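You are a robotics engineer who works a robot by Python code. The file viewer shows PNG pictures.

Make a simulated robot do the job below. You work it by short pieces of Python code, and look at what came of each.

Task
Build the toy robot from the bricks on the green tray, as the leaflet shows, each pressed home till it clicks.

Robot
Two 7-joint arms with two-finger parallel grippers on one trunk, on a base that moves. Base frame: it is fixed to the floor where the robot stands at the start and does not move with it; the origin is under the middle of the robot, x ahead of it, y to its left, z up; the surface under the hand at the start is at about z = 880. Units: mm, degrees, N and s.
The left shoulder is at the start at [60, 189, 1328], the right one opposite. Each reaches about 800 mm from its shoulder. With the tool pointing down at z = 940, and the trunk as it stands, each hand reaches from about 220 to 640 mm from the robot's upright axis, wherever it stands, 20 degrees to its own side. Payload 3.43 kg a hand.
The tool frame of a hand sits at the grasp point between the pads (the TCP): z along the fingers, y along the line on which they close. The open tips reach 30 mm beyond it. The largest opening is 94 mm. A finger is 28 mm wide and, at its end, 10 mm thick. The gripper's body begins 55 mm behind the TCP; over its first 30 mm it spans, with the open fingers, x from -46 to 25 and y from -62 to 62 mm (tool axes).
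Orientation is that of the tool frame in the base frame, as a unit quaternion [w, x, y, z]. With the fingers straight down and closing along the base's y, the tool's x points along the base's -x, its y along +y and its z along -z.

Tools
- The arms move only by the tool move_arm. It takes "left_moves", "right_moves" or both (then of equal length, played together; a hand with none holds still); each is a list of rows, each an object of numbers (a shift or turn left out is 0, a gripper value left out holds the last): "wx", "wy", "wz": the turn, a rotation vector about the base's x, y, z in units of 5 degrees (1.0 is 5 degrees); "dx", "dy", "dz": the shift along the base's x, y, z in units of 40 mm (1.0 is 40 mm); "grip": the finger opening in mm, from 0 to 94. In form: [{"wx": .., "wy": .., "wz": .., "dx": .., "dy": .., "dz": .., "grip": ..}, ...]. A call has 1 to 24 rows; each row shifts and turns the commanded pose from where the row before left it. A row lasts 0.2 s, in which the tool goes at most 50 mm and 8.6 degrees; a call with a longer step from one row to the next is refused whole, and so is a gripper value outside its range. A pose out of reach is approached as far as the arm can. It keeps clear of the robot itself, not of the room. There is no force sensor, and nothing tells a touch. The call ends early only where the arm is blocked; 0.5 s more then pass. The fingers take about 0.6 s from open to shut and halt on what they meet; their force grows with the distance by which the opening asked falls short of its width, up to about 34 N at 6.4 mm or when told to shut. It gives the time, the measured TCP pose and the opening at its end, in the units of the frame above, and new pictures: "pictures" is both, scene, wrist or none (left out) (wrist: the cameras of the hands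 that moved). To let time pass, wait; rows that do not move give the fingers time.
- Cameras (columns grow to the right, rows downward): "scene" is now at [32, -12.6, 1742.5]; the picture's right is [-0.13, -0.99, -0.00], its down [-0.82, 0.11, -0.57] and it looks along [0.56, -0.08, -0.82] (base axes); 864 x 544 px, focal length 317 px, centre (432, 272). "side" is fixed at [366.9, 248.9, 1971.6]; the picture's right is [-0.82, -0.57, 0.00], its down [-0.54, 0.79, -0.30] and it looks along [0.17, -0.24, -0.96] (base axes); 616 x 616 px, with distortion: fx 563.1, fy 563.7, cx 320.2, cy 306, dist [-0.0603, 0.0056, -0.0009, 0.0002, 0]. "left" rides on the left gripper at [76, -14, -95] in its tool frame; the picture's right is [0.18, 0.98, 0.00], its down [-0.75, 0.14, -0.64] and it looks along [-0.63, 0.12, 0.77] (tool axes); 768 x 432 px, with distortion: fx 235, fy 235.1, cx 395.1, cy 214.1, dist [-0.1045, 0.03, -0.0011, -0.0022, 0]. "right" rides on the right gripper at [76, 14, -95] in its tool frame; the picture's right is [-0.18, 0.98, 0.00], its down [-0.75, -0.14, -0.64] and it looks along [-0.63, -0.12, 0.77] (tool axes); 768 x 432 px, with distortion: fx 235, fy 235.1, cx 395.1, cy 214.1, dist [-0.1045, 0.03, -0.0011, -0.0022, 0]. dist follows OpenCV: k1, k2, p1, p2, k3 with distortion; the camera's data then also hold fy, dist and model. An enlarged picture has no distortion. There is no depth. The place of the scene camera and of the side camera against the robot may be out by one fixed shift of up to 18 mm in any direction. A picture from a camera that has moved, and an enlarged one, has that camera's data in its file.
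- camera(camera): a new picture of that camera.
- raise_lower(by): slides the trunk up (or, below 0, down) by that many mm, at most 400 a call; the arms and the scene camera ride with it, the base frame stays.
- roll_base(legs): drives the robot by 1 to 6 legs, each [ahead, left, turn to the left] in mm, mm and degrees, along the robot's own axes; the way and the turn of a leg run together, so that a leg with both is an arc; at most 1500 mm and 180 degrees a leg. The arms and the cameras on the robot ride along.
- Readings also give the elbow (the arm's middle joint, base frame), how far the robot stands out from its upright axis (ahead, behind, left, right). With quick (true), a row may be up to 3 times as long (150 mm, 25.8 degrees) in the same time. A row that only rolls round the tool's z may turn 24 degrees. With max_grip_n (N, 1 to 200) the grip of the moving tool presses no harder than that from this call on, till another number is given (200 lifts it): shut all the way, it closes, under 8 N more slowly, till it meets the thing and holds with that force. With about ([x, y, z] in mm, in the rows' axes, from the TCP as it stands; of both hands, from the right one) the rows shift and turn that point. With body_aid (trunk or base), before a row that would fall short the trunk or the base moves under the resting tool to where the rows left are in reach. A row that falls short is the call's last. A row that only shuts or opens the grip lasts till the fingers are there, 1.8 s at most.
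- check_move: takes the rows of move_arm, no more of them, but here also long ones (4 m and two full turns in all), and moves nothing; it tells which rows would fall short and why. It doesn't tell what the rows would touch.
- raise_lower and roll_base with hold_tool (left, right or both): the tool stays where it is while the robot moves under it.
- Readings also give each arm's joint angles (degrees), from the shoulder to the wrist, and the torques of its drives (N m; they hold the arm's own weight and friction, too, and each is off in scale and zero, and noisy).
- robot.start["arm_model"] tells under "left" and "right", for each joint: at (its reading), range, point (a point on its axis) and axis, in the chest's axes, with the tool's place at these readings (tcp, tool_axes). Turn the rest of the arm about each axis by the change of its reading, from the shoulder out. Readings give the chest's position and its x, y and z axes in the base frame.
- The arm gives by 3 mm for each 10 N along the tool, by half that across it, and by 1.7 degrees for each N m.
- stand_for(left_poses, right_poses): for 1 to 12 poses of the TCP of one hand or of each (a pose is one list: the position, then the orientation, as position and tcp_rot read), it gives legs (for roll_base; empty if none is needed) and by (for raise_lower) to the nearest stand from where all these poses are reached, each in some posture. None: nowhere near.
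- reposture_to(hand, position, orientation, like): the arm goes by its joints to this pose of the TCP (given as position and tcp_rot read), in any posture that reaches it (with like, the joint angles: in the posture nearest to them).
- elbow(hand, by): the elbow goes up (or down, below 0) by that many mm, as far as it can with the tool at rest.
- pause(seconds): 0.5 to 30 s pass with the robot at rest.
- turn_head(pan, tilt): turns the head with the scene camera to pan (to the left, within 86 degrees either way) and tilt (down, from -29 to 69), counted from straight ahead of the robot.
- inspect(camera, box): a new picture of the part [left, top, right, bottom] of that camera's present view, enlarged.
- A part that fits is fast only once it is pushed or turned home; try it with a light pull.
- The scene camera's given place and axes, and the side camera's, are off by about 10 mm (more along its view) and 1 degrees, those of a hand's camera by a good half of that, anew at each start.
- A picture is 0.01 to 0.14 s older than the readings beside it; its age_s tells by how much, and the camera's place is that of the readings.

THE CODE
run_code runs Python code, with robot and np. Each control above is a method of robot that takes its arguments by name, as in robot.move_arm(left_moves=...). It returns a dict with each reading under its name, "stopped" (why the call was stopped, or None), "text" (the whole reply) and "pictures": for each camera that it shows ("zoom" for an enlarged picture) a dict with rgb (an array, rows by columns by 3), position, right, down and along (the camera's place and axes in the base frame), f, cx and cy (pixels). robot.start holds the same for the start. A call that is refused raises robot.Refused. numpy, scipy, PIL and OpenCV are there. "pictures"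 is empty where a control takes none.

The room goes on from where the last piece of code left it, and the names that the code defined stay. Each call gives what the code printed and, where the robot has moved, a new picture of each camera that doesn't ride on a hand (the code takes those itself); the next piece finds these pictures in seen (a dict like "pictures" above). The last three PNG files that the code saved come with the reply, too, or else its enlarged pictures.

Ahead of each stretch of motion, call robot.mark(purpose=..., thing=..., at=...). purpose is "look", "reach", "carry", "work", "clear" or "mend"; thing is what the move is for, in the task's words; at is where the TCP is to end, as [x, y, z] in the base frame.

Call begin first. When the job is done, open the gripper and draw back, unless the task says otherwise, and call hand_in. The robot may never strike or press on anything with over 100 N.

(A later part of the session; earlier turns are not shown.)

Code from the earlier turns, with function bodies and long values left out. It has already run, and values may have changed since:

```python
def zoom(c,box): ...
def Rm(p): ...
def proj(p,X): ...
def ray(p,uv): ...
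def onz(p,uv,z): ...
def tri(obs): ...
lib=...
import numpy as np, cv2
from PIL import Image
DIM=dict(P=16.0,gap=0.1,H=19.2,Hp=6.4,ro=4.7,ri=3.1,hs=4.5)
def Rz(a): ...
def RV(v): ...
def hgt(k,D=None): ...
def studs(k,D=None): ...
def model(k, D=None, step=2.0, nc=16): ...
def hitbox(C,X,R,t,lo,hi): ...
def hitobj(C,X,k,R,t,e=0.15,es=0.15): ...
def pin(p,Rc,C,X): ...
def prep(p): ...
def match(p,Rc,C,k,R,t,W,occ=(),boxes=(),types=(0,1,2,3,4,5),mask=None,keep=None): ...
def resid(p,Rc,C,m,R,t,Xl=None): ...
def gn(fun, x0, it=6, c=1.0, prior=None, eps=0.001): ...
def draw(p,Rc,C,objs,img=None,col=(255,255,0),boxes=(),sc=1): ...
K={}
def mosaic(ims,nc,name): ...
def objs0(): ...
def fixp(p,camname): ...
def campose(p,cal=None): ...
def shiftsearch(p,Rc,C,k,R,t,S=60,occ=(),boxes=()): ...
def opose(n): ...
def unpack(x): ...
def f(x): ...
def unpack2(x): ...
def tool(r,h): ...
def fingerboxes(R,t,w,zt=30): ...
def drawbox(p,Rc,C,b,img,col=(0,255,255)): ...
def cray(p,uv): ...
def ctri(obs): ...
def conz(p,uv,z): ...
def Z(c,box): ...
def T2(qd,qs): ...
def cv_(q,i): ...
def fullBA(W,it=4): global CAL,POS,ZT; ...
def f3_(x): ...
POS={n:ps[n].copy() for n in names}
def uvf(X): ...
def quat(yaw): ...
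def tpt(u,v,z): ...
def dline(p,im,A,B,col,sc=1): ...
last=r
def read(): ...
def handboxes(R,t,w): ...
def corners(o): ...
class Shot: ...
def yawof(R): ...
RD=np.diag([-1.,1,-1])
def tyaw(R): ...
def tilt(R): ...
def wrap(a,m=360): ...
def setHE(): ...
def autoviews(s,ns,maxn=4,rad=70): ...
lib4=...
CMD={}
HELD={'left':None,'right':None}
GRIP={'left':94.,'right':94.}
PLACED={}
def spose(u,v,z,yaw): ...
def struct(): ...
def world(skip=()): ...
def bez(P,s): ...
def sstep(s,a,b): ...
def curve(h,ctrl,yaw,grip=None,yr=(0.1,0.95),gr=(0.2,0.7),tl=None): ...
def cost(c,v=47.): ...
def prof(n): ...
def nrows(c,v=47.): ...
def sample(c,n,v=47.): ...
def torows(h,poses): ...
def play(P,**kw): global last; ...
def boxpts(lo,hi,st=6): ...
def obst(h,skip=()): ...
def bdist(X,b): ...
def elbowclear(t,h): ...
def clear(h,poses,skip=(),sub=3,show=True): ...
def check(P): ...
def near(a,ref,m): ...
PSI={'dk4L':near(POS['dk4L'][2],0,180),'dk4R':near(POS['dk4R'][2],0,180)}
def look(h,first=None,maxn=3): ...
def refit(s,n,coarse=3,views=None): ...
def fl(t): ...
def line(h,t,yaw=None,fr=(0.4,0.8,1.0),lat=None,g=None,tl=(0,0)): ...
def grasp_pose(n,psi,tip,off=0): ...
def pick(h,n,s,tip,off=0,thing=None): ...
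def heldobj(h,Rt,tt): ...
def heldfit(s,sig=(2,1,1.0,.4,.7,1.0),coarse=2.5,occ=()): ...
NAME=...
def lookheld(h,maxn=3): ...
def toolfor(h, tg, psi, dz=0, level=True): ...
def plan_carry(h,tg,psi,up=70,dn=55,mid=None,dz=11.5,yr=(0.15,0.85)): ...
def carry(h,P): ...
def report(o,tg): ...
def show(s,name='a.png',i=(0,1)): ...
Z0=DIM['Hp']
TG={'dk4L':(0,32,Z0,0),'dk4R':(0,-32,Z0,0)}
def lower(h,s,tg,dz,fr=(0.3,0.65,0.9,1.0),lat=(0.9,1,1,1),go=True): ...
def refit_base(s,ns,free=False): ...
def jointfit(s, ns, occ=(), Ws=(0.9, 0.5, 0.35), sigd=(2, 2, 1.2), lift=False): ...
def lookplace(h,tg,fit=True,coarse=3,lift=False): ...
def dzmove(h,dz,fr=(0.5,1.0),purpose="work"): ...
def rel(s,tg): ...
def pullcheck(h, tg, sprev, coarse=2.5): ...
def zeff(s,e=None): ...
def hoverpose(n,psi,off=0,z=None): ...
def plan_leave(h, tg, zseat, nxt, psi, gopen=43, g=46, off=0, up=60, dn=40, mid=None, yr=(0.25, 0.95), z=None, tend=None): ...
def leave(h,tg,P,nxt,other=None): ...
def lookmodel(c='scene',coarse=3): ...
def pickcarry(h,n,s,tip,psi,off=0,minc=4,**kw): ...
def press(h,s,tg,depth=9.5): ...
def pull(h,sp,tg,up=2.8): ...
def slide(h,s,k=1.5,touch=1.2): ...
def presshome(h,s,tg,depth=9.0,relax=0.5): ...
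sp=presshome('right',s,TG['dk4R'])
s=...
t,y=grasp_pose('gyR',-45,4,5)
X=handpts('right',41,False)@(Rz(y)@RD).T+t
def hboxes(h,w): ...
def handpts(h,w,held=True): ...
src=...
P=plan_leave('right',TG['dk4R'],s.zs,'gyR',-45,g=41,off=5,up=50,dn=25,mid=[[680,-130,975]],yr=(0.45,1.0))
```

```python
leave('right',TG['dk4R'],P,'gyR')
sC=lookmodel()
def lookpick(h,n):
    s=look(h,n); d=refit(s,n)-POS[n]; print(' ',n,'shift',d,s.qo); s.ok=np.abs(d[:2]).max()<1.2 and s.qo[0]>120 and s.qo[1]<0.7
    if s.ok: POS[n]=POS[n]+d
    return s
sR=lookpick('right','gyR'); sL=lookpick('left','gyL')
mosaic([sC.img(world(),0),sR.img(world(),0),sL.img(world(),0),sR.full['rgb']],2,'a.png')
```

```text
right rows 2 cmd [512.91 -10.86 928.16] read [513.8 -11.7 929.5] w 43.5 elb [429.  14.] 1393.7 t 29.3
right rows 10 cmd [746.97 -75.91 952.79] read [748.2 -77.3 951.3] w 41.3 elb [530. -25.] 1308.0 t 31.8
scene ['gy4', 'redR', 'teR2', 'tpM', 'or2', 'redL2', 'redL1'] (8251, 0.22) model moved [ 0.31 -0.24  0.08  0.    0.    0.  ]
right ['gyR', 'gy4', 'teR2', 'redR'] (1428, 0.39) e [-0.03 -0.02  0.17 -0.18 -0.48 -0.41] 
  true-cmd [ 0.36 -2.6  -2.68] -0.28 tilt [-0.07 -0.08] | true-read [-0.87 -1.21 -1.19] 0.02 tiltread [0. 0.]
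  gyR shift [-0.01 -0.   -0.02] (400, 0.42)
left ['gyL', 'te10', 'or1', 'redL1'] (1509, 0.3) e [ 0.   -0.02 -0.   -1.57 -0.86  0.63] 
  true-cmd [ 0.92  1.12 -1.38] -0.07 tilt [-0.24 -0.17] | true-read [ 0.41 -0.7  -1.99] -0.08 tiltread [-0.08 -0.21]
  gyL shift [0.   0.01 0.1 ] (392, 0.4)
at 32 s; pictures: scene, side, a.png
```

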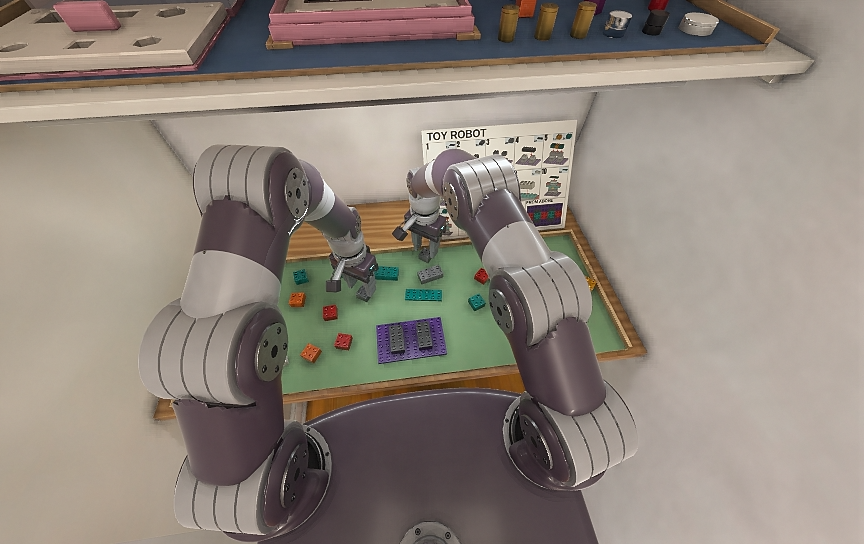

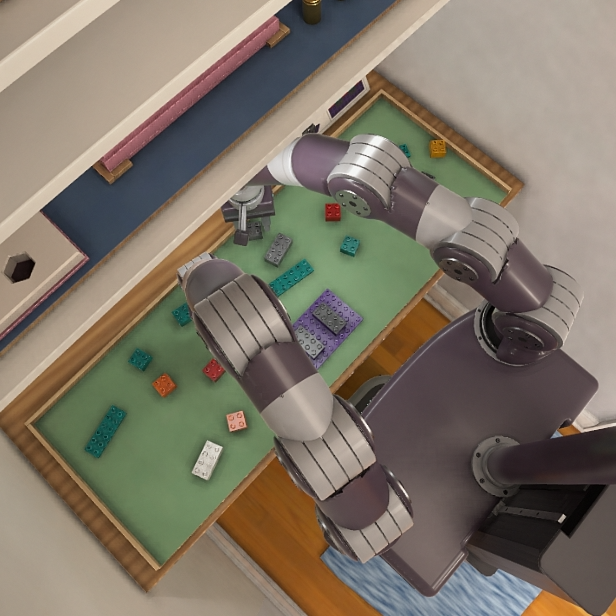

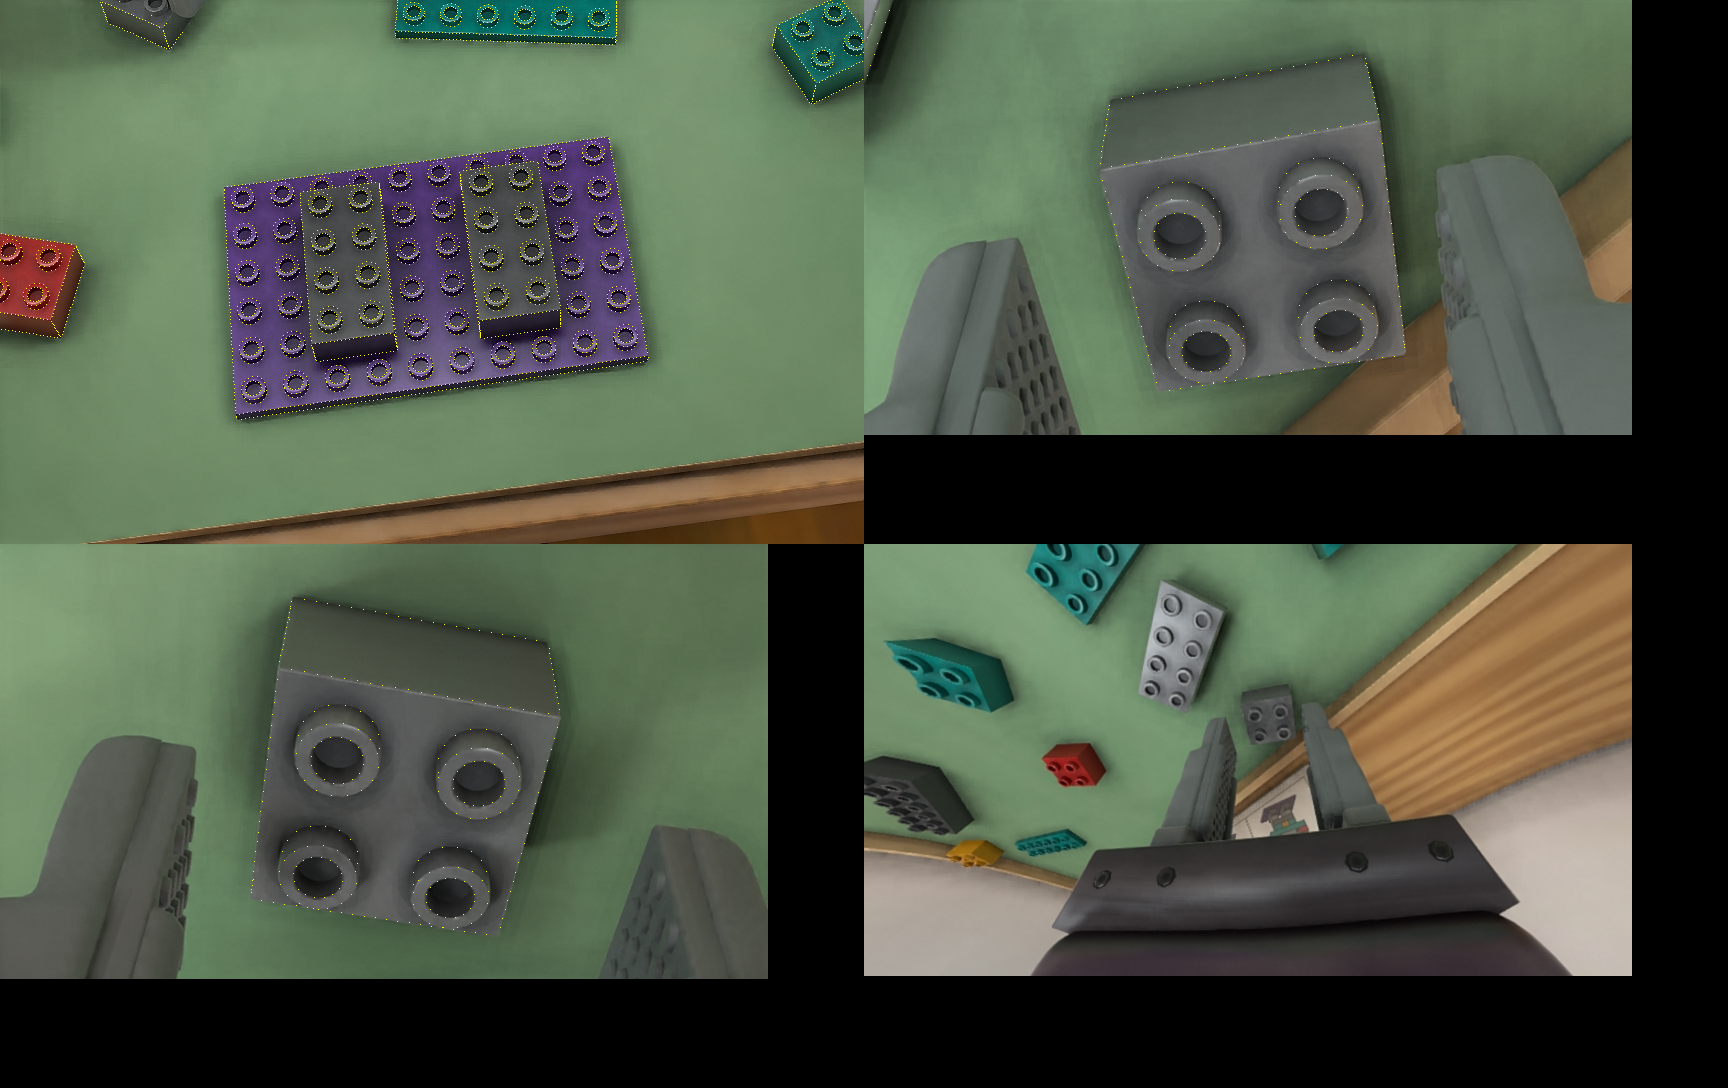

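```python
SH={'left':np.array([285.8,246.7]),'right':np.array([233.9,-127.7])}
def plan_carry(h,tg,psi,up=70,dn=45,mid=None,dz=9.0,yr=(0.15,0.85),back=1.6,up2=None):
    Rt,t=toolfor(h,tg,psi,dz); t0=CMD[h][1]; y=tyaw(CMD[h][0]); y1=psi+wrap(tyaw(Rt)-psi); psi0=near(y,PSI[HELD[h][0]],360)
    a=t[:2]-SH[h]; b=(t0 if mid is None else np.array(mid[-1]))[:2]-SH[h]; sg=np.sign(b[0]*a[1]-b[1]*a[0]); tn=sg*np.r_[-a[1],a[0],0]/np.linalg.norm(a)
    t=t-back*tn; dv=np.array([0,0,1])-0.22*tn; t1=t+9*dv
    c=curve(h,[t0+[0,0,up]]+([] if up2 is None else [t0+[0,0,up2]])+([] if mid is None else list(mid))+[t1+dn*dv,t1],y+(y1-psi0),tl=(0,0),yr=yr); P=sample(c,nrows(c))
    P+=[(P[-1][0],t+3*dv,P[-1][2]),(P[-1][0],t,P[-1][2])]
    clear(h,P); return P
def touch(h,s,tg,z=2.2):
    CMD[h]=s.tool(); R0,t0=CMD[h]; Rs=spose(0,0,0,0)[0]
    dy=-wrap(yawof(s.o[1])-yawof(Rs),90); R1=Rz(dy)@R0; tr=HELD[h][2]
    t=spose(*tg)[1]+[0,0,z]-R1@tr; z0=s.err[2]
    zs=np.array([z0-(z0-5.2)*0.55,5.2,3.7,z]); fr=(z0-zs)/(z0-z)
    P=line(h,t,tyaw(R1),fr=fr,lat=(0.6,1,1,1),tl=None)
    robot.mark(purpose="work",thing=NAME[HELD[h][0]],at=fl(t)); play({h:P}); print(last[h+'_joint torques'])
    s=lookplace(h,tg); s.seated=np.abs(s.err[:2]).max()<0.5 and s.err[2]<3.85; print(' seated',s.seated); return s
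ZL=[Z0+0.57+19.2*i for i in range(9)]
TG.update(gyL=(0,32,ZL[1],0),gyR=(0,-32,ZL[1],0),dk6=(0,0,ZL[2],0))
s,P,c,el=pickcarry('left','gyL',sL,4.0,-6.5,up=60,dn=35)
assert c>3 and el>15
carry('left',P)
s=lookplace('left',TG['gyL']); show(s)
```

```text
left 3 rows; clearance [('gyL', (6.8, 0)), ('te10', (23.3, 2)), ('other', (32.1, 1)), ('redL1', (48.7, 2)), ('base', (60.5, 2))] elbow 32
left rows 5 cmd [670.7  106.89 920.79] read [671.1 107.  922.7] w 30.7 elb [499. 228.] 1356.7 t 33.9
left ['tpM', 'redL1'] (918, 0.37) true-cmd [0.33 0.37 0.58] -0.09 tilt [0.07 0.06]
 held gyL in tool [ 0.15 -0.17 33.53] change [ 0.17 -0.16 -0.47  0.06 -0.1  -0.08] (224, 0.39) sd [0.21 0.09 0.25 0.29 0.28 0.26]
 brick at [670.77 107.28 887.85] -131.03799847067086 tilt [-0.04  0.02]
left 10 rows; clearance [('dk4L', (5.1, 9)), ('base', (24.3, 9)), ('dk4R', (25.1, 9)), ('te10', (27.3, 0)), ('other', (32.2, 0))] elbow 33
left rows 10 cmd [523.16  53.19 954.81] read [522.2  52.8 957.1] w 30.7 elb [418. 183.] 1414.7 t 36.2
left ['redR', 'teR2', 'tpM', 'or2', 'redL2', 'redL1'] (4090, 0.34) model moved [-0.02  0.05 -0.01  0.   -0.    0.  ] 
 true-cmd [-1.27 -0.43  1.67] -0.29 tilt [0.11 0.09] true-read [-0.31 -0.04 -0.63]
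 held gyL in tool [ 0.22 -0.17 33.57] change [0.02 0.01 0.04 0.04 0.27 0.01] (420, 0.35) sd [0.18 0.08 0.22 0.29 0.27 0.26]
 brick - place (u,v,z) [-0.46  0.77 10.63] yaw -0.28 lean(u,v) deg [0.27 0.01]
at 36 s; pictures: scene, side, a.png
```

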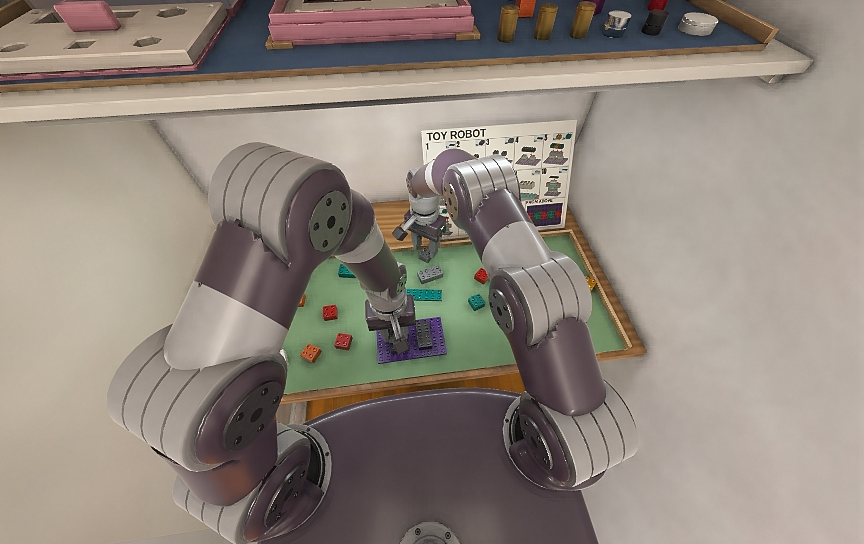

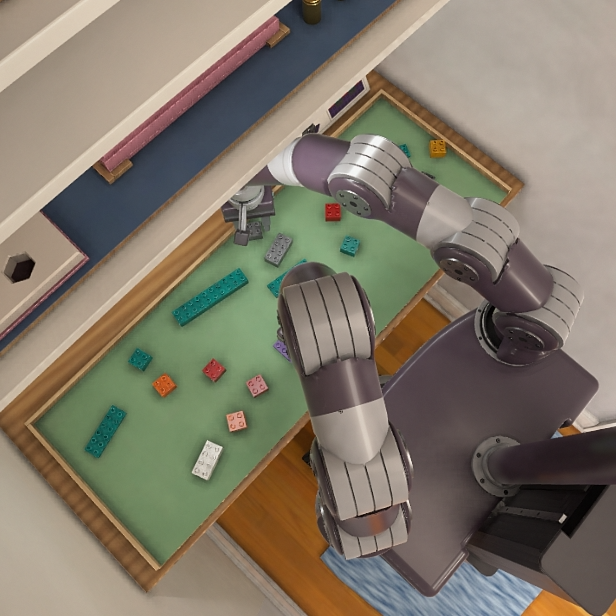

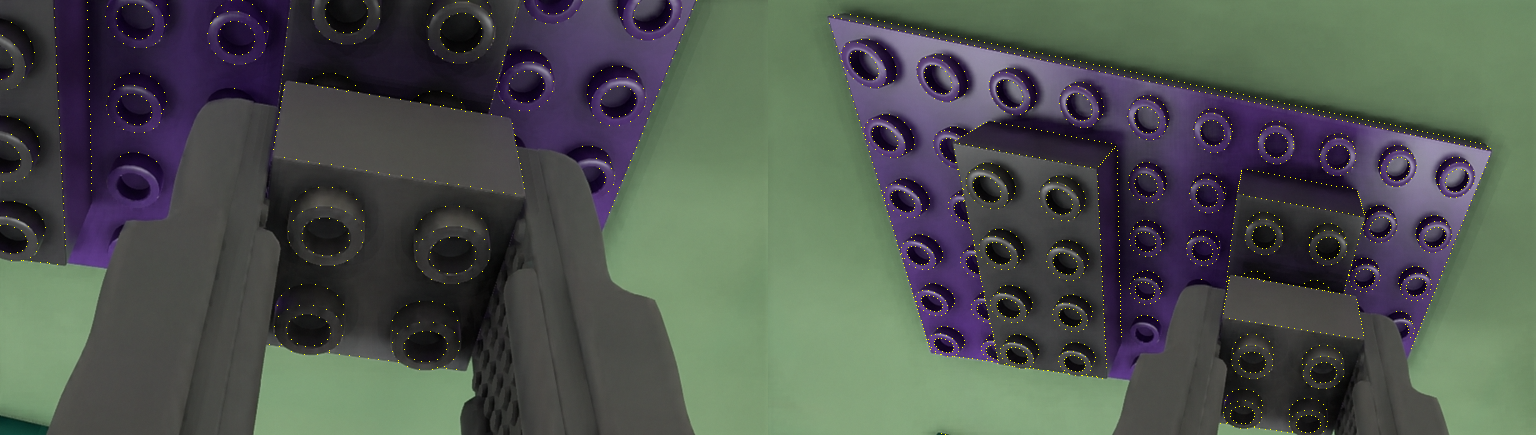

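```python
def dimfit(sh,n,others,free=('ro','ri','gap','hs')):
    e0=sh.e.copy(); sh.fit([opose(m) for m in others],coarse=0); Rc,C=sh.pose(); k,R,t=opose(n); p=sh.views[0]
    o,x=sh.fitobj((k,R,t),coarse=0,sig=(5,5,5,.05,.05,3),views=[p]); m=sh.Mo[0][1]
    def f(x):
        D=dict(DIM); D.update({a:DIM[a]+x[4+i] for i,a in enumerate(free)})
        return resid(p,Rc,C,m,Rz(x[3])@R,t+x[:3],model(k,D)[0][m['idx']]),m['w']*0.1
    x2,A=gn(f,np.r_[x[:3],x[5],np.zeros(len(free))],it=8,c=0.9)
    sh.e[:]=e0; print(n,'fixed dims',x[:3],'free',x2,np.sqrt(np.diag(np.linalg.inv(A))))
dimfit(sL,'gyL',['te10','or1','redL1']); dimfit(sR,'gyR',['gy4','teR2','redR'])
def helddim(s,free=('ro','ri','gap','hs','H')):
    Rc,C=s.pose(); k,R,t=s.o; Rt=s.tool()[0]
    def f(x):
        D=dict(DIM); D.update({a:DIM[a]+x[4+i] for i,a in enumerate(free)}); X=model(k,D)[0]-[0,0,D['H']-DIM['H']]
        return np.concatenate([resid(p,Rc,C,m,Rz(x[3])@R,t+Rt@x[:3],X[m['idx']]) for p,m in s.Mo]),np.concatenate([m['w']*0.1 for p,m in s.Mo])
    x2,A=gn(f,np.zeros(4+len(free)),it=8,c=0.9); print('held',x2,np.sqrt(np.diag(np.linalg.inv(A))))
helddim(s); helddim(sp)
Image.fromarray(s.img([s.o],0,sc=2)).save('a.png')
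```

```text
gyL fixed dims [-0.21  0.13  0.42] free [-0.04  0.02  0.1  -0.02  0.05  0.02 -0.05  0.01] [0.29 0.18 0.56 0.19 0.05 0.05 0.08 0.15]
gyR fixed dims [-0.15  0.22  0.53] free [-0.04  0.07  0.24  0.08  0.07  0.03 -0.04 -0.01] [0.21 0.27 0.6  0.2  0.05 0.05 0.09 0.16]
held [-0.11  0.02  0.02  0.02  0.06 -0.    0.04 -0.12  0.37] [0.39 0.08 0.48 0.23 0.06 0.06 0.1  0.15 0.28]
held [-0.01 -0.   -0.03  0.01  0.06  0.    0.02 -0.02  0.2 ] [0.16 0.05 0.27 0.11 0.05 0.05 0.08 0.14 0.46]
at 36 s; pictures: a.png
```

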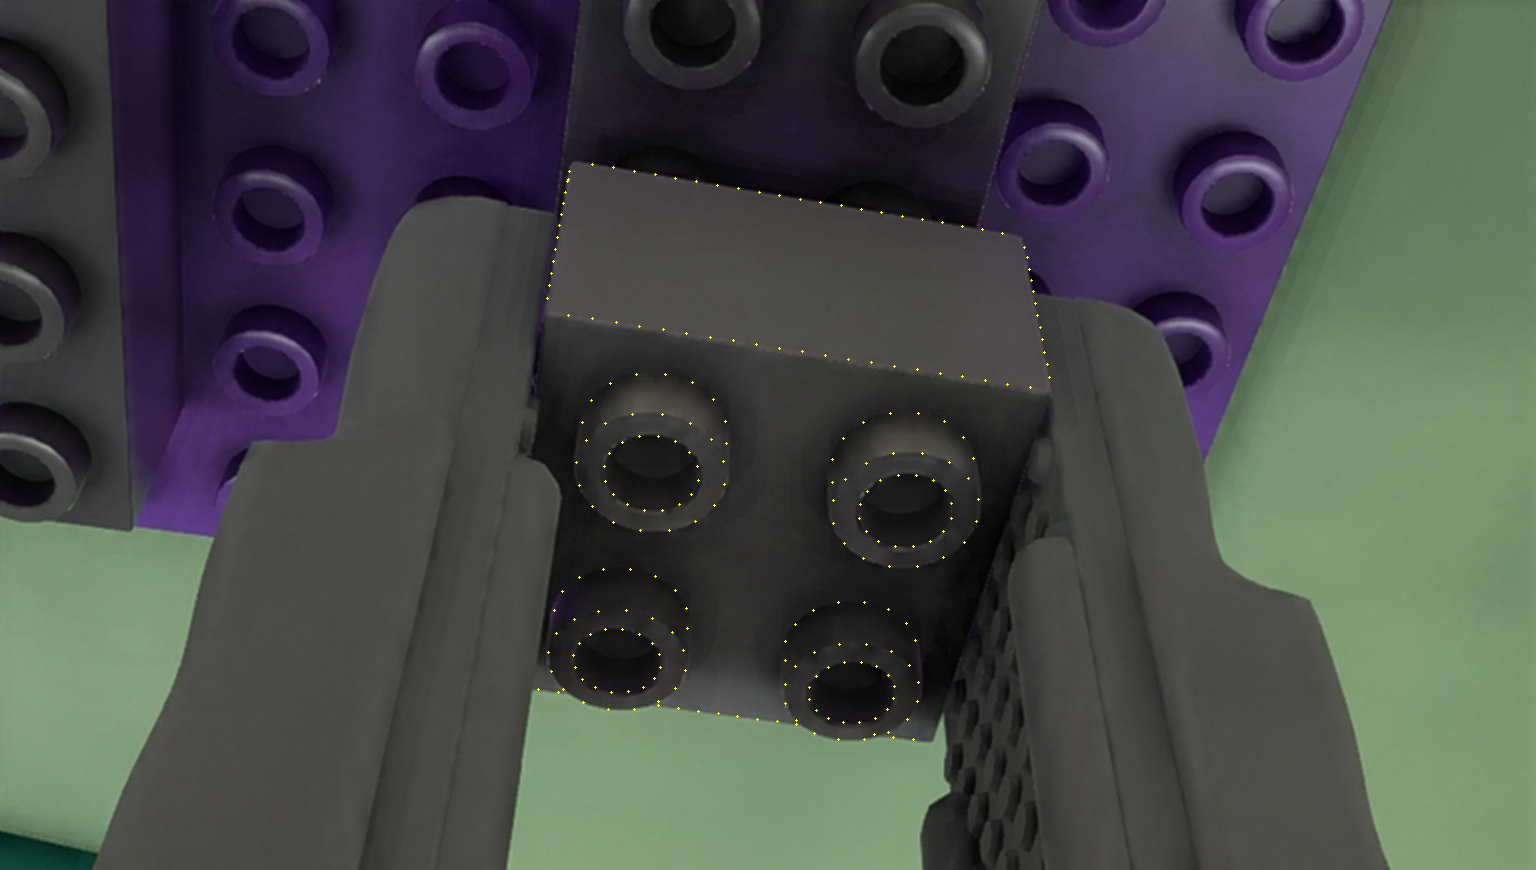

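```python
DIM.update(ro=4.63,ri=2.92,gap=0.24,hs=4.17)
src=lib[lib.index('def model'):lib.index('def hitbox')].replace("for z,t in((h,0),(0,2)):","for z,t in((h,0),(-D.get('ext',0),2)):"); exec(src)
_hf=heldfit
def heldfit(s,**kw):
    DIM['ext']=0.35
    try: return _hf(s,**kw)
    finally: DIM['ext']=0
s.o=heldfit(s,sig=(1,.5,1,.4,.7,.7),coarse=0); s.err=report(s.o,TG['gyL'])
def finish(h,s,tg,depth):
    global sp
    sp=presshome(h,s,tg,depth)
    if abs(sp.ze)<0.5:
        s=pull(h,sp,tg); s.fast=abs(s.ze-sp.ze)<0.5; show(s,i=(0,)); return s
    show(sp); sp.fast=False; return sp
s=touch('left',s,TG['gyL'])
if s.seated: s=finish('left',s,TG['gyL'],7.5)
else: show(s)
```

```text
held gyL in tool [-0.11 -0.13 33.87] change [-0.32  0.04  0.31  0.   -0.09  0.03] (424, 0.31) sd [0.19 0.08 0.23 0.29 0.27 0.26]
 brick - place (u,v,z) [-0.13  0.81 10.32] yaw -0.31 lean(u,v) deg [0.18 0.01]
left rows 4 cmd [521.92  51.93 948.35] read [522.2  51.7 951.8] w 30.7 elb [421. 177.] 1406.6 t 37.1
[-0.23, -8.71, -6.42, -2.1, 0.03, -0.15, 0.07]
left ['redR', 'teR2', 'tpM', 'or2', 'redL2', 'redL1'] (4021, 0.34) model moved [-0.02 -0.01 -0.01  0.    0.    0.  ] 
 true-cmd [1.24 0.44 2.01] 0.16 tilt [0.07 0.17] true-read [ 0.95  0.68 -1.44]
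 held gyL in tool [-0.16 -0.1  33.93] change [-0.05  0.03  0.06 -0.01 -0.03 -0.03] (433, 0.35) sd [0.17 0.08 0.22 0.29 0.26 0.26]
 brick - place (u,v,z) [1.2  0.61 4.15] yaw 0.19 lean(u,v) deg [0.22 0.04]
 seated False
at 37 s; pictures: scene, side, a.png
```

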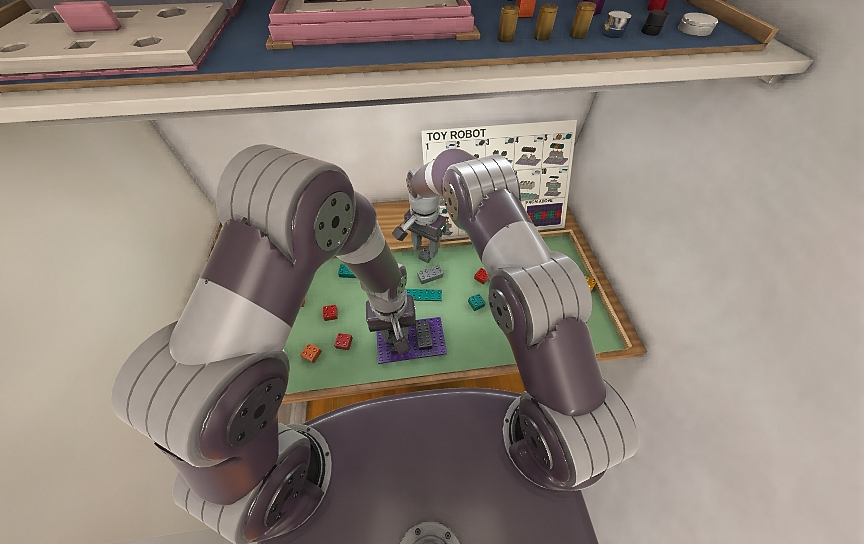

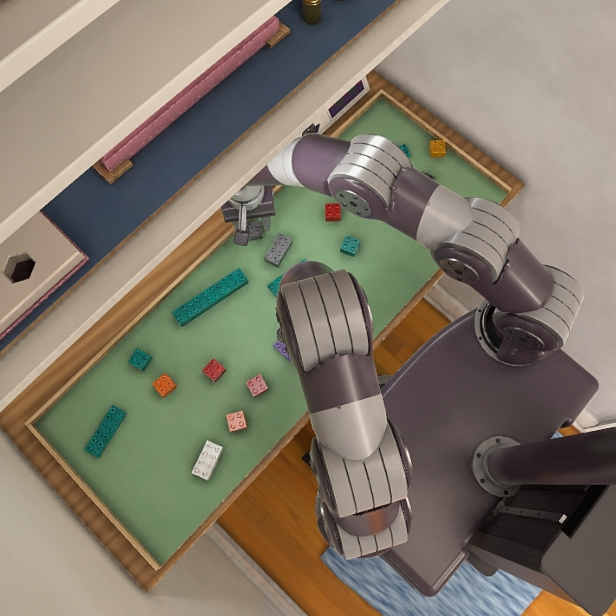

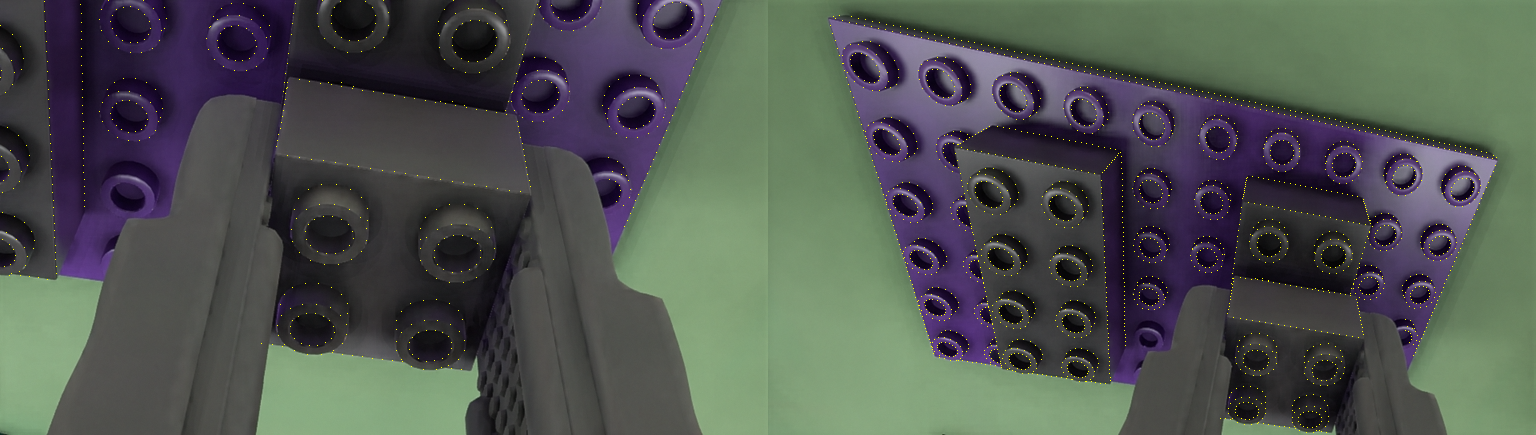

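```python
def slide(h,s,tg,k=1.0,extra=0.55,touch=1.5):
    R0,t0=CMD[h]; Rs=spose(0,0,0,0)[0]; e=np.array([s.err[0],s.err[1],0]); d=-Rs@e*(k+extra/np.linalg.norm(e)); z=s.tool()[1][2]-touch
    dy=-wrap(yawof(s.o[1])-yawof(Rs),90)
    P=[(Rz(dy*f)@R0,np.array([t0[0],t0[1],z])+d*f,GRIP[h]) for f in(0.5,1)]
    robot.mark(purpose="work",thing=NAME[HELD[h][0]],at=fl(P[-1][1])); play({h:P}); print(last[h+'_joint torques'])
    s=lookplace(h,tg); s.seated=np.abs(s.err[:2]).max()<0.5 and s.err[2]<3.85; print(' seated',s.seated); return s
s=slide('left',s,TG['gyL'])
if s.seated: s=finish('left',s,TG['gyL'],7.5)
else: show(s)
```

```text
left rows 2 cmd [520.14  51.29 948.86] read [521.1  51.8 950.9] w 30.7 elb [420. 177.] 1408.6 t 37.8
[-1.05, -10.85, -7.16, -1.8, 0.24, -0.01, -0.04]
left ['redR', 'teR2', 'tpM', 'or2', 'redL2', 'redL1'] (3923, 0.33) model moved [0.21 0.04 0.02 0.   0.   0.  ] 
 true-cmd [1.96 0.62 0.57] 0.37 tilt [0.1  0.11] true-read [ 1.    0.12 -1.46]
 held gyL in tool [-0.16 -0.08 33.9 ] change [ 0.01  0.01 -0.03 -0.03 -0.06 -0.05] (441, 0.34) sd [0.17 0.08 0.21 0.29 0.26 0.25]
 brick - place (u,v,z) [ 0.04 -0.02  3.25] yaw 0.24 lean(u,v) deg [ 0.11 -0.03]
 seated True
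left rows 3 cmd [521.12  51.6  938.68] read [522.7  51.7 947.8] w 30.7 elb [422. 175.] 1406.2 t 38.8
[-0.67, -2.9, -2.57, -1.22, 0.13, -0.9, 0.06]
left ['redR', 'teR2', 'tpM', 'or2', 'redL2', 'redL1'] (3854, 0.34) model moved [-0.04 -0.06  0.01  0.    0.    0.  ] 
 true-cmd [1.   0.3  7.43] 0.31 tilt [0.05 0.11] true-read [-0.58  0.21 -1.69]
 held gyL in tool [-0.18 -0.07 33.9 ] change [-0.02  0.02  0.   -0.02 -0.    0.03] (443, 0.37) sd [0.17 0.08 0.21 0.29 0.25 0.25]
 brick - place (u,v,z) [ 0.11  0.03 -0.08] yaw 0.14 lean(u,v) deg [ 0.1 -0. ]
 gap 0.07
left rows 2 cmd [521.12  51.6  948.91] read [522.9  52.1 948.8] w 30.7 elb [419. 175.] 1410.4 t 39.7
[-0.65, -11.02, -7.85, -2.06, -0.1, -0.05, 0.07]
 held gyL in tool [-0.22 -0.08 33.96] change [-0.05 -0.01  0.06 -0.01  0.07  0.05] (220, 0.35) sd [0.26 0.12 0.32 0.35 0.38 0.36]
 brick - place (u,v,z) [ 0.14  0.03 -0.11] yaw 0.09 lean(u,v) deg [0.17 0.  ]
 hand rose [ 0.19 -0.03  2.22] (1606, 0.38) true-cmd [ 1.19  0.27 -0.58]
 hand against model since the press [-0.01  0.02  0.02] (1929, 0.24) | gap before -0.08 now -0.11
 gap 0.07 -> 0.07
at 40 s; pictures: scene, side, a.png
```

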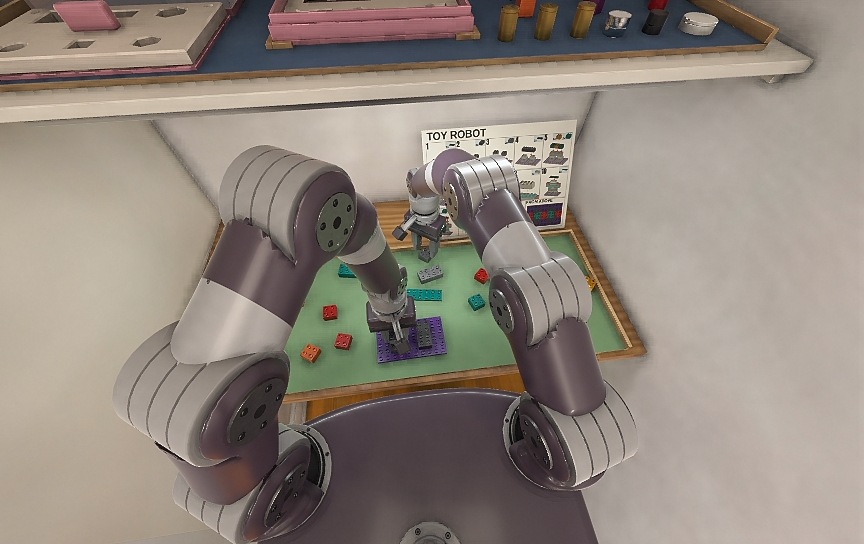

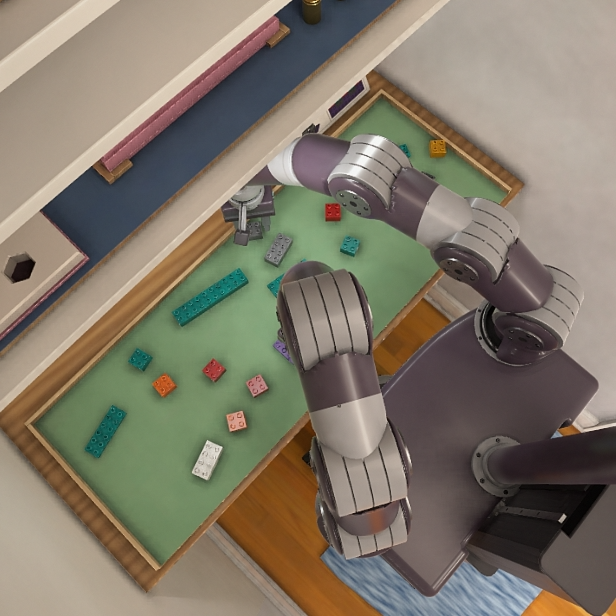

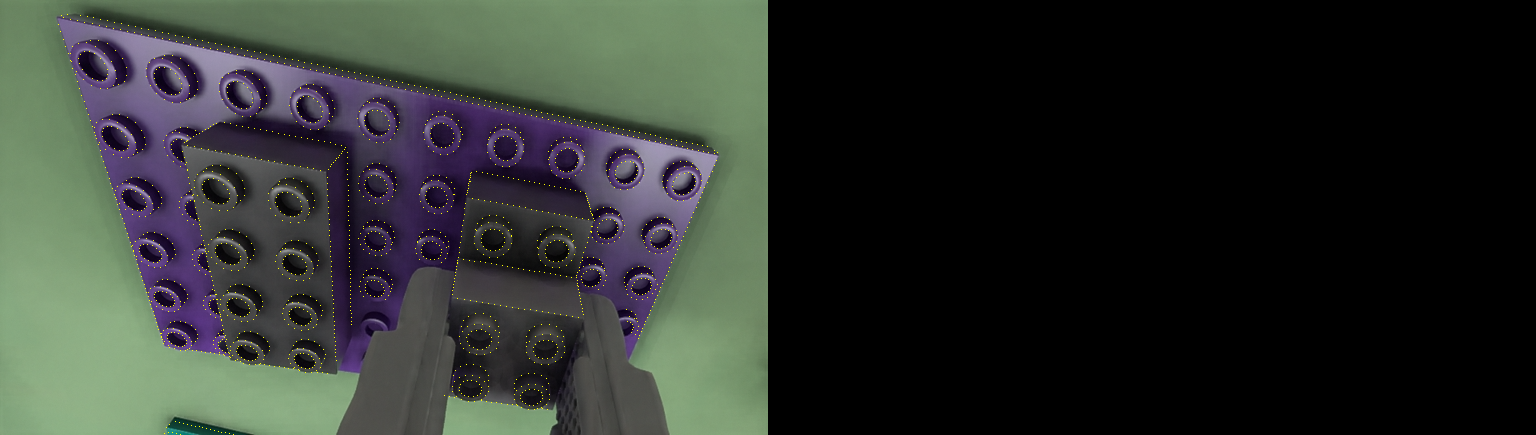

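```python
P=plan_leave('left',TG['gyL'],s.zs,'teL',-85,up=40,dn=20)
leave('left',TG['gyL'],P,'teL')
sC=lookmodel()
sR=lookpick('right','gyR'); assert sR.ok
s,P,c,el=pickcarry('right','gyR',sR,4.5,-6.5,off=5,up=55,dn=35)
show(s,i=(0,))
```

```text
left 13 rows; clearance [('gyL', (0.5, 1)), ('dk4L', (7.3, 0)), ('teL', (14.7, 12)), ('dk4R', (17.2, 0)), ('or1', (22.2, 11))] elbow 30
left rows 2 cmd [521.12  51.6  946.11] read [521.5  51.7 946. ] w 43.0 elb [422. 176.] 1408.0 t 40.3
left rows 13 cmd [767.52 264.2  952.79] read [768.  263.5 953.1] w 45.7 elb [517. 330.] 1337.4 t 44.1
scene ['gy4', 'redR', 'teR2', 'tpM', 'or2', 'redL2', 'redL1'] (8381, 0.23) model moved [ 0.04  0.13 -0.04  0.   -0.    0.  ]
right ['gyR', 'gy4', 'teR2', 'redR'] (1431, 0.35) e [ 0.11 -0.09  0.05 -0.89 -1.23  0.34] 
  true-cmd [ 0.36 -1.73 -2.11] -0.21 tilt [-0.05 -0.13] | true-read [ 0.03 -0.24 -1.62] -0.05 tiltread [-0.19 -0.17]
  gyR shift [-0.  0.  0.] (398, 0.35)
right 3 rows; clearance [('rimF', (2.2, 2)), ('gyR', (4.3, 0)), ('leaflet', (6.6, 0)), ('gy4', (8.4, 2)), ('te10', (60.2, 2))] elbow 55
right rows 5 cmd [746.96 -75.91 921.29] read [748.  -75.  921.4] w 30.7 elb [537. -23.] 1287.6 t 45.5
right ['gy4', 'redR'] (758, 0.39) true-cmd [ 0.36  0.27 -0.88] -0.21 tilt [-0.05  0.11]
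 held gyR in tool [-5.36 -0.05 33.47] change [-0.34 -0.05 -1.03 -0.01 -0.12 -0.19] (304, 0.3) sd [0.23 0.09 0.28 0.32 0.26 0.25]
 brick at [750.96 -79.53 886.93] -135.5214561309103 tilt [-0.12  0.02]
right 11 rows; clearance [('gy4', (5.1, 1)), ('dk4R', (5.1, 10)), ('rimF', (6.5, 0)), ('leaflet', (8.5, 0)), ('gyL', (18.8, 10))] elbow 36
at 46 s; pictures: scene, side, a.png
```

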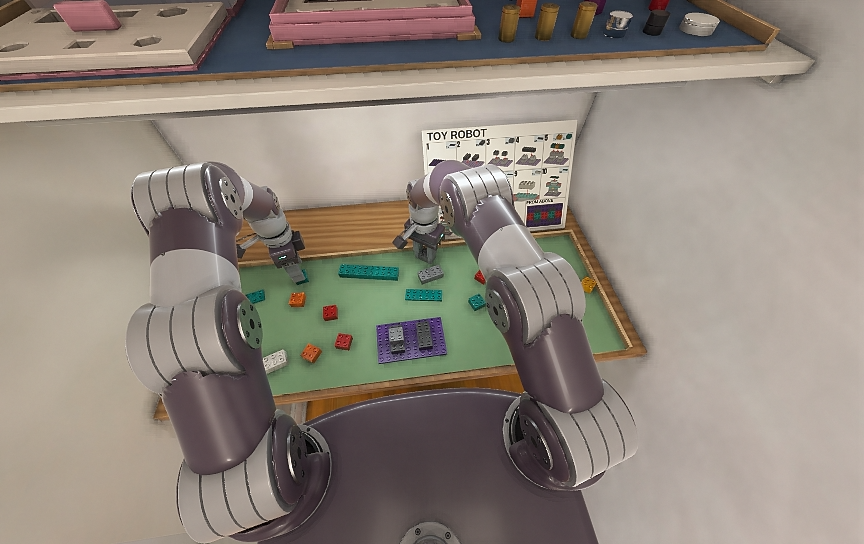

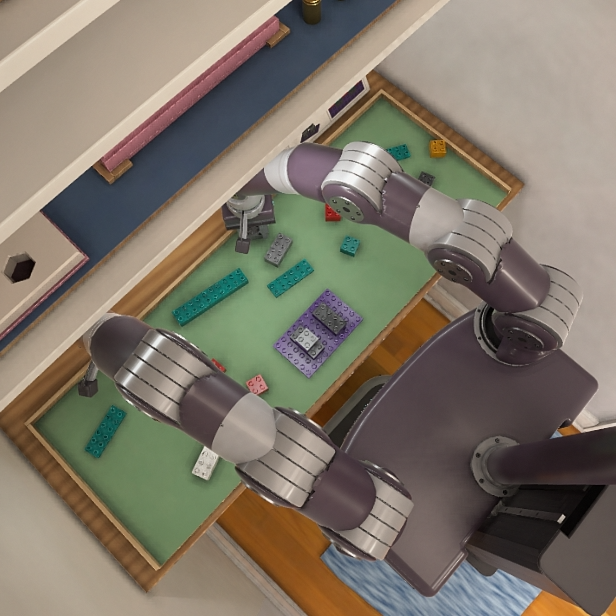

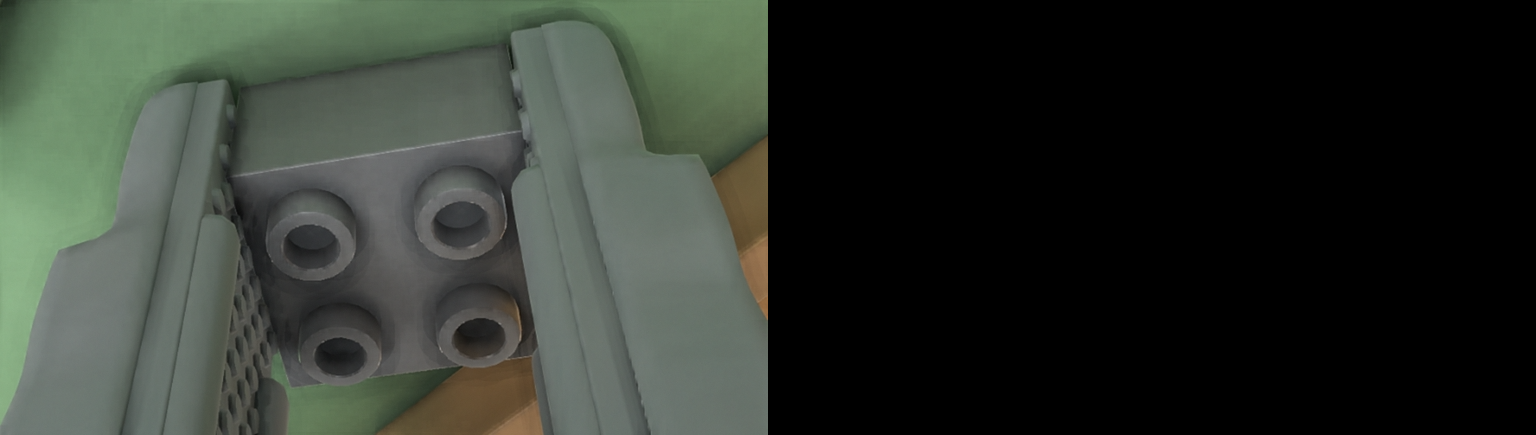

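```python
def curve(h,ctrl,yaw,grip=None,yr=(0.1,0.95),gr=(0.2,0.7),tl=None,rise=0):
    R0,t0=CMD[h]; s=np.linspace(0,1,400); P=bez([t0+[0,0,rise]]+list(ctrl),s)
    if rise: P=np.concatenate([t0+np.linspace(0,rise,30)[:-1,None]*[0,0,1],P])
    L=np.r_[0,np.cumsum(np.linalg.norm(np.diff(P,axis=0),axis=1))]; s=np.clip((L-rise)/(L[-1]-rise),0,1)
    y0=tyaw(R0); dy=yaw-y0
    Y=y0+dy*sstep(s,*yr); g=GRIP[h] if grip is None else grip; G=GRIP[h]+(g-GRIP[h])*sstep(s,*gr)
    t0_=tilt(R0); t1=t0_ if tl is None else np.array(tl,float); TL=t0_+(t1-t0_)*s[:,None]
    return dict(P=P,Y=Y,G=G,TL=TL)
def plan_carry(h,tg,psi,up=70,dn=35,mid=None,dz=9.0,yr=(0.03,0.92),back=0.0,rise=22,drop=10):
    Rt,t=toolfor(h,tg,psi,dz); t0=CMD[h][1]; y=tyaw(CMD[h][0]); y1=psi+wrap(tyaw(Rt)-psi); psi0=near(y,PSI[HELD[h][0]],360)
    dv=np.array([0,0,1.]); t1=t+drop*dv
    c=curve(h,[t0+[0,0,up]]+([] if mid is None else list(mid))+[t1+dn*dv,t1],y+(y1-psi0),tl=(0,0),yr=yr,rise=rise); P=sample(c,nrows(c))
    P+=[(P[-1][0],t+drop*0.3*dv,P[-1][2]),(P[-1][0],t,P[-1][2])]
    clear(h,P); return P
def plan_leave(h,tg,zseat,nxt,psi,gopen=43,g=46,off=0,up=50,dn=25,mid=None,yr=(0.03,0.95),z=None,tend=None,rise=30):
    R0,t0=CMD[h]; g0=GRIP[h]; n=HELD[h][0]; hd=HELD[h]
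    t1=np.array([t0[0],t0[1],zseat]); pre=[(R0,t1,g0),(R0,t1,float(gopen))]
    PLACED[n]=tg; HELD[h]=None; CMD[h]=(R0,t1); GRIP[h]=gopen
    try:
        if nxt: t,y=hoverpose(nxt,psi,off,z)
        else: t,y=np.array(tend,float),psi
        yn=near(tyaw(R0),PSI[n+'p'],360)
        c=curve(h,[t1+[0,0,up]]+([] if mid is None else list(mid))+[t+[0,0,dn],t],tyaw(R0)+y-yn,g,yr=yr,gr=(0.3,0.8),tl=(0,0),rise=rise); P=sample(c,nrows(c))
        global CL; CL=clear(h,P)
    finally:
        del PLACED[n]; HELD[h]=hd; CMD[h]=(R0,t0); GRIP[h]=g0
    return pre+P
P=plan_carry('right',TG['gyR'],-6.5,up=55,dn=25); c,el=clear('right',P,show=False); print([fl(p[1]) for p in P])
assert c>4 and el>15
carry('right',P)
s=lookplace('right',TG['gyR']); show(s)
```

```text
right 11 rows; clearance [('rimF', (4.9, 0)), ('dk4R', (5.1, 10)), ('leaflet', (6.9, 0)), ('gy4', (11.9, 1)), ('gyL', (17.6, 10))] elbow 36
[[747.0, -75.9, 936.3], [727.4, -70.6, 958.8], [688.3, -59.9, 968.6], [651.7, -49.9, 973.6], [614.9, -39.8, 976.6], [578.0, -29.7, 977.7], [539.7, -19.2, 976.0], [515.4, -12.6, 971.0], [509.0, -10.8, 964.8], [509.0, -10.8, 957.8], [509.0, -10.8, 954.8]]
right rows 11 cmd [509.   -10.83 954.75] read [507.6  -9.1 955.4] w 30.7 elb [410.   6.] 1414.3 t 48.0
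right ['teR2', 'redL2', 'tpM', 'redL1'] (3324, 0.35) model moved [-0.01 -0.03 -0.01  0.   -0.    0.  ] 
 true-cmd [-1.08  1.68 -0.55] -0.19 tilt [0.04 0.03] true-read [ 0.31 -0.05 -1.19]
 held gyR in tool [-5.24 -0.05 33.47] change [ 0.06 -0.01 -0.   -0.    0.39  0.03] (400, 0.35) sd [0.2  0.09 0.25 0.33 0.27 0.26]
 brick - place (u,v,z) [-1.41  1.56  8.45] yaw -0.21 lean(u,v) deg [ 0.31 -0.05]
at 48 s; pictures: scene, side, a.png
```

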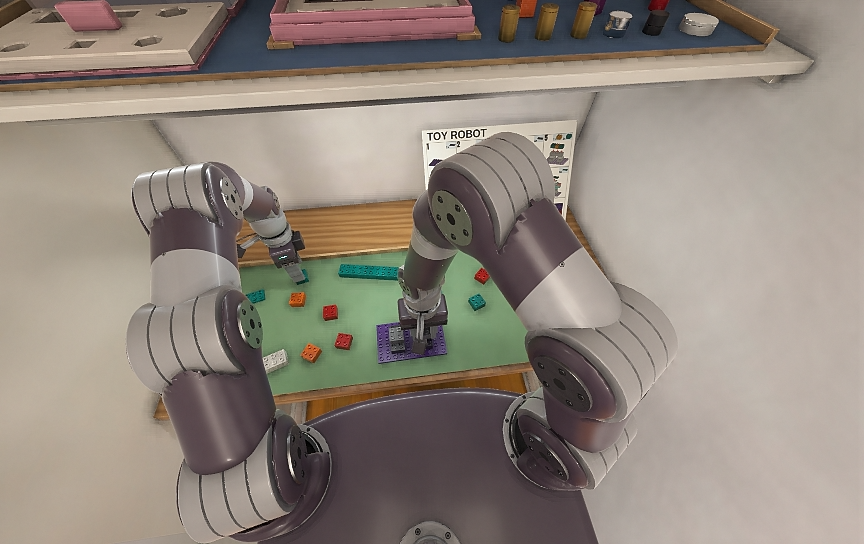

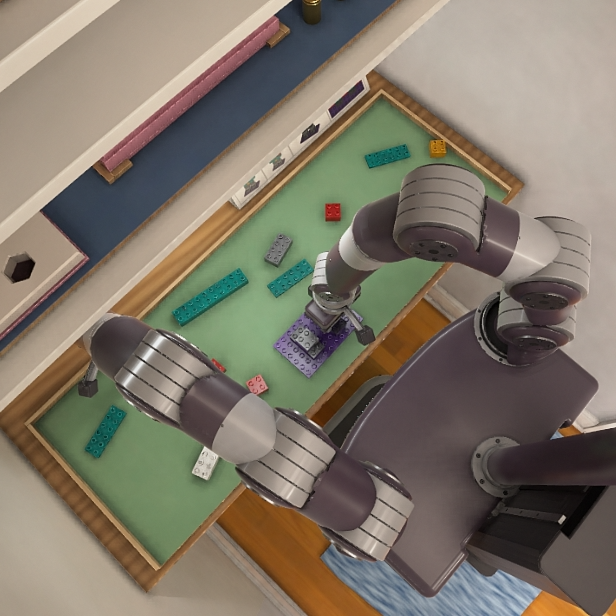

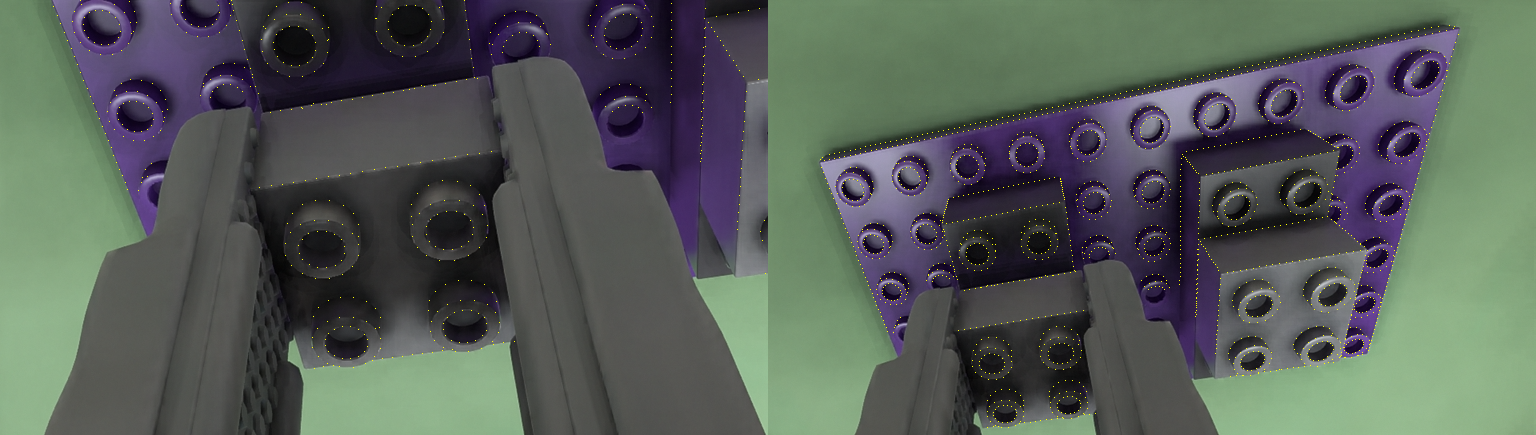

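```python
last=robot.pause(seconds=1.0)
s=lookplace('right',TG['gyR']); show(s,i=(0,))
```

```text
right ['teR2', 'redL2', 'tpM', 'redL1'] (3342, 0.36) model moved [-0.01  0.02 -0.    0.   -0.    0.  ] 
 true-cmd [-1.18  1.59 -0.21] -0.19 tilt [0.06 0.  ] true-read [ 0.32 -0.04 -1.16]
 held gyR in tool [-5.2  -0.04 33.46] change [ 0.02  0.02 -0.01  0.03  0.06  0.07] (402, 0.32) sd [0.2  0.09 0.25 0.32 0.26 0.26]
 brick - place (u,v,z) [-1.49  1.48  8.8 ] yaw -0.27 lean(u,v) deg [ 0.34 -0.05]
at 49 s; pictures: scene, side, a.png
```

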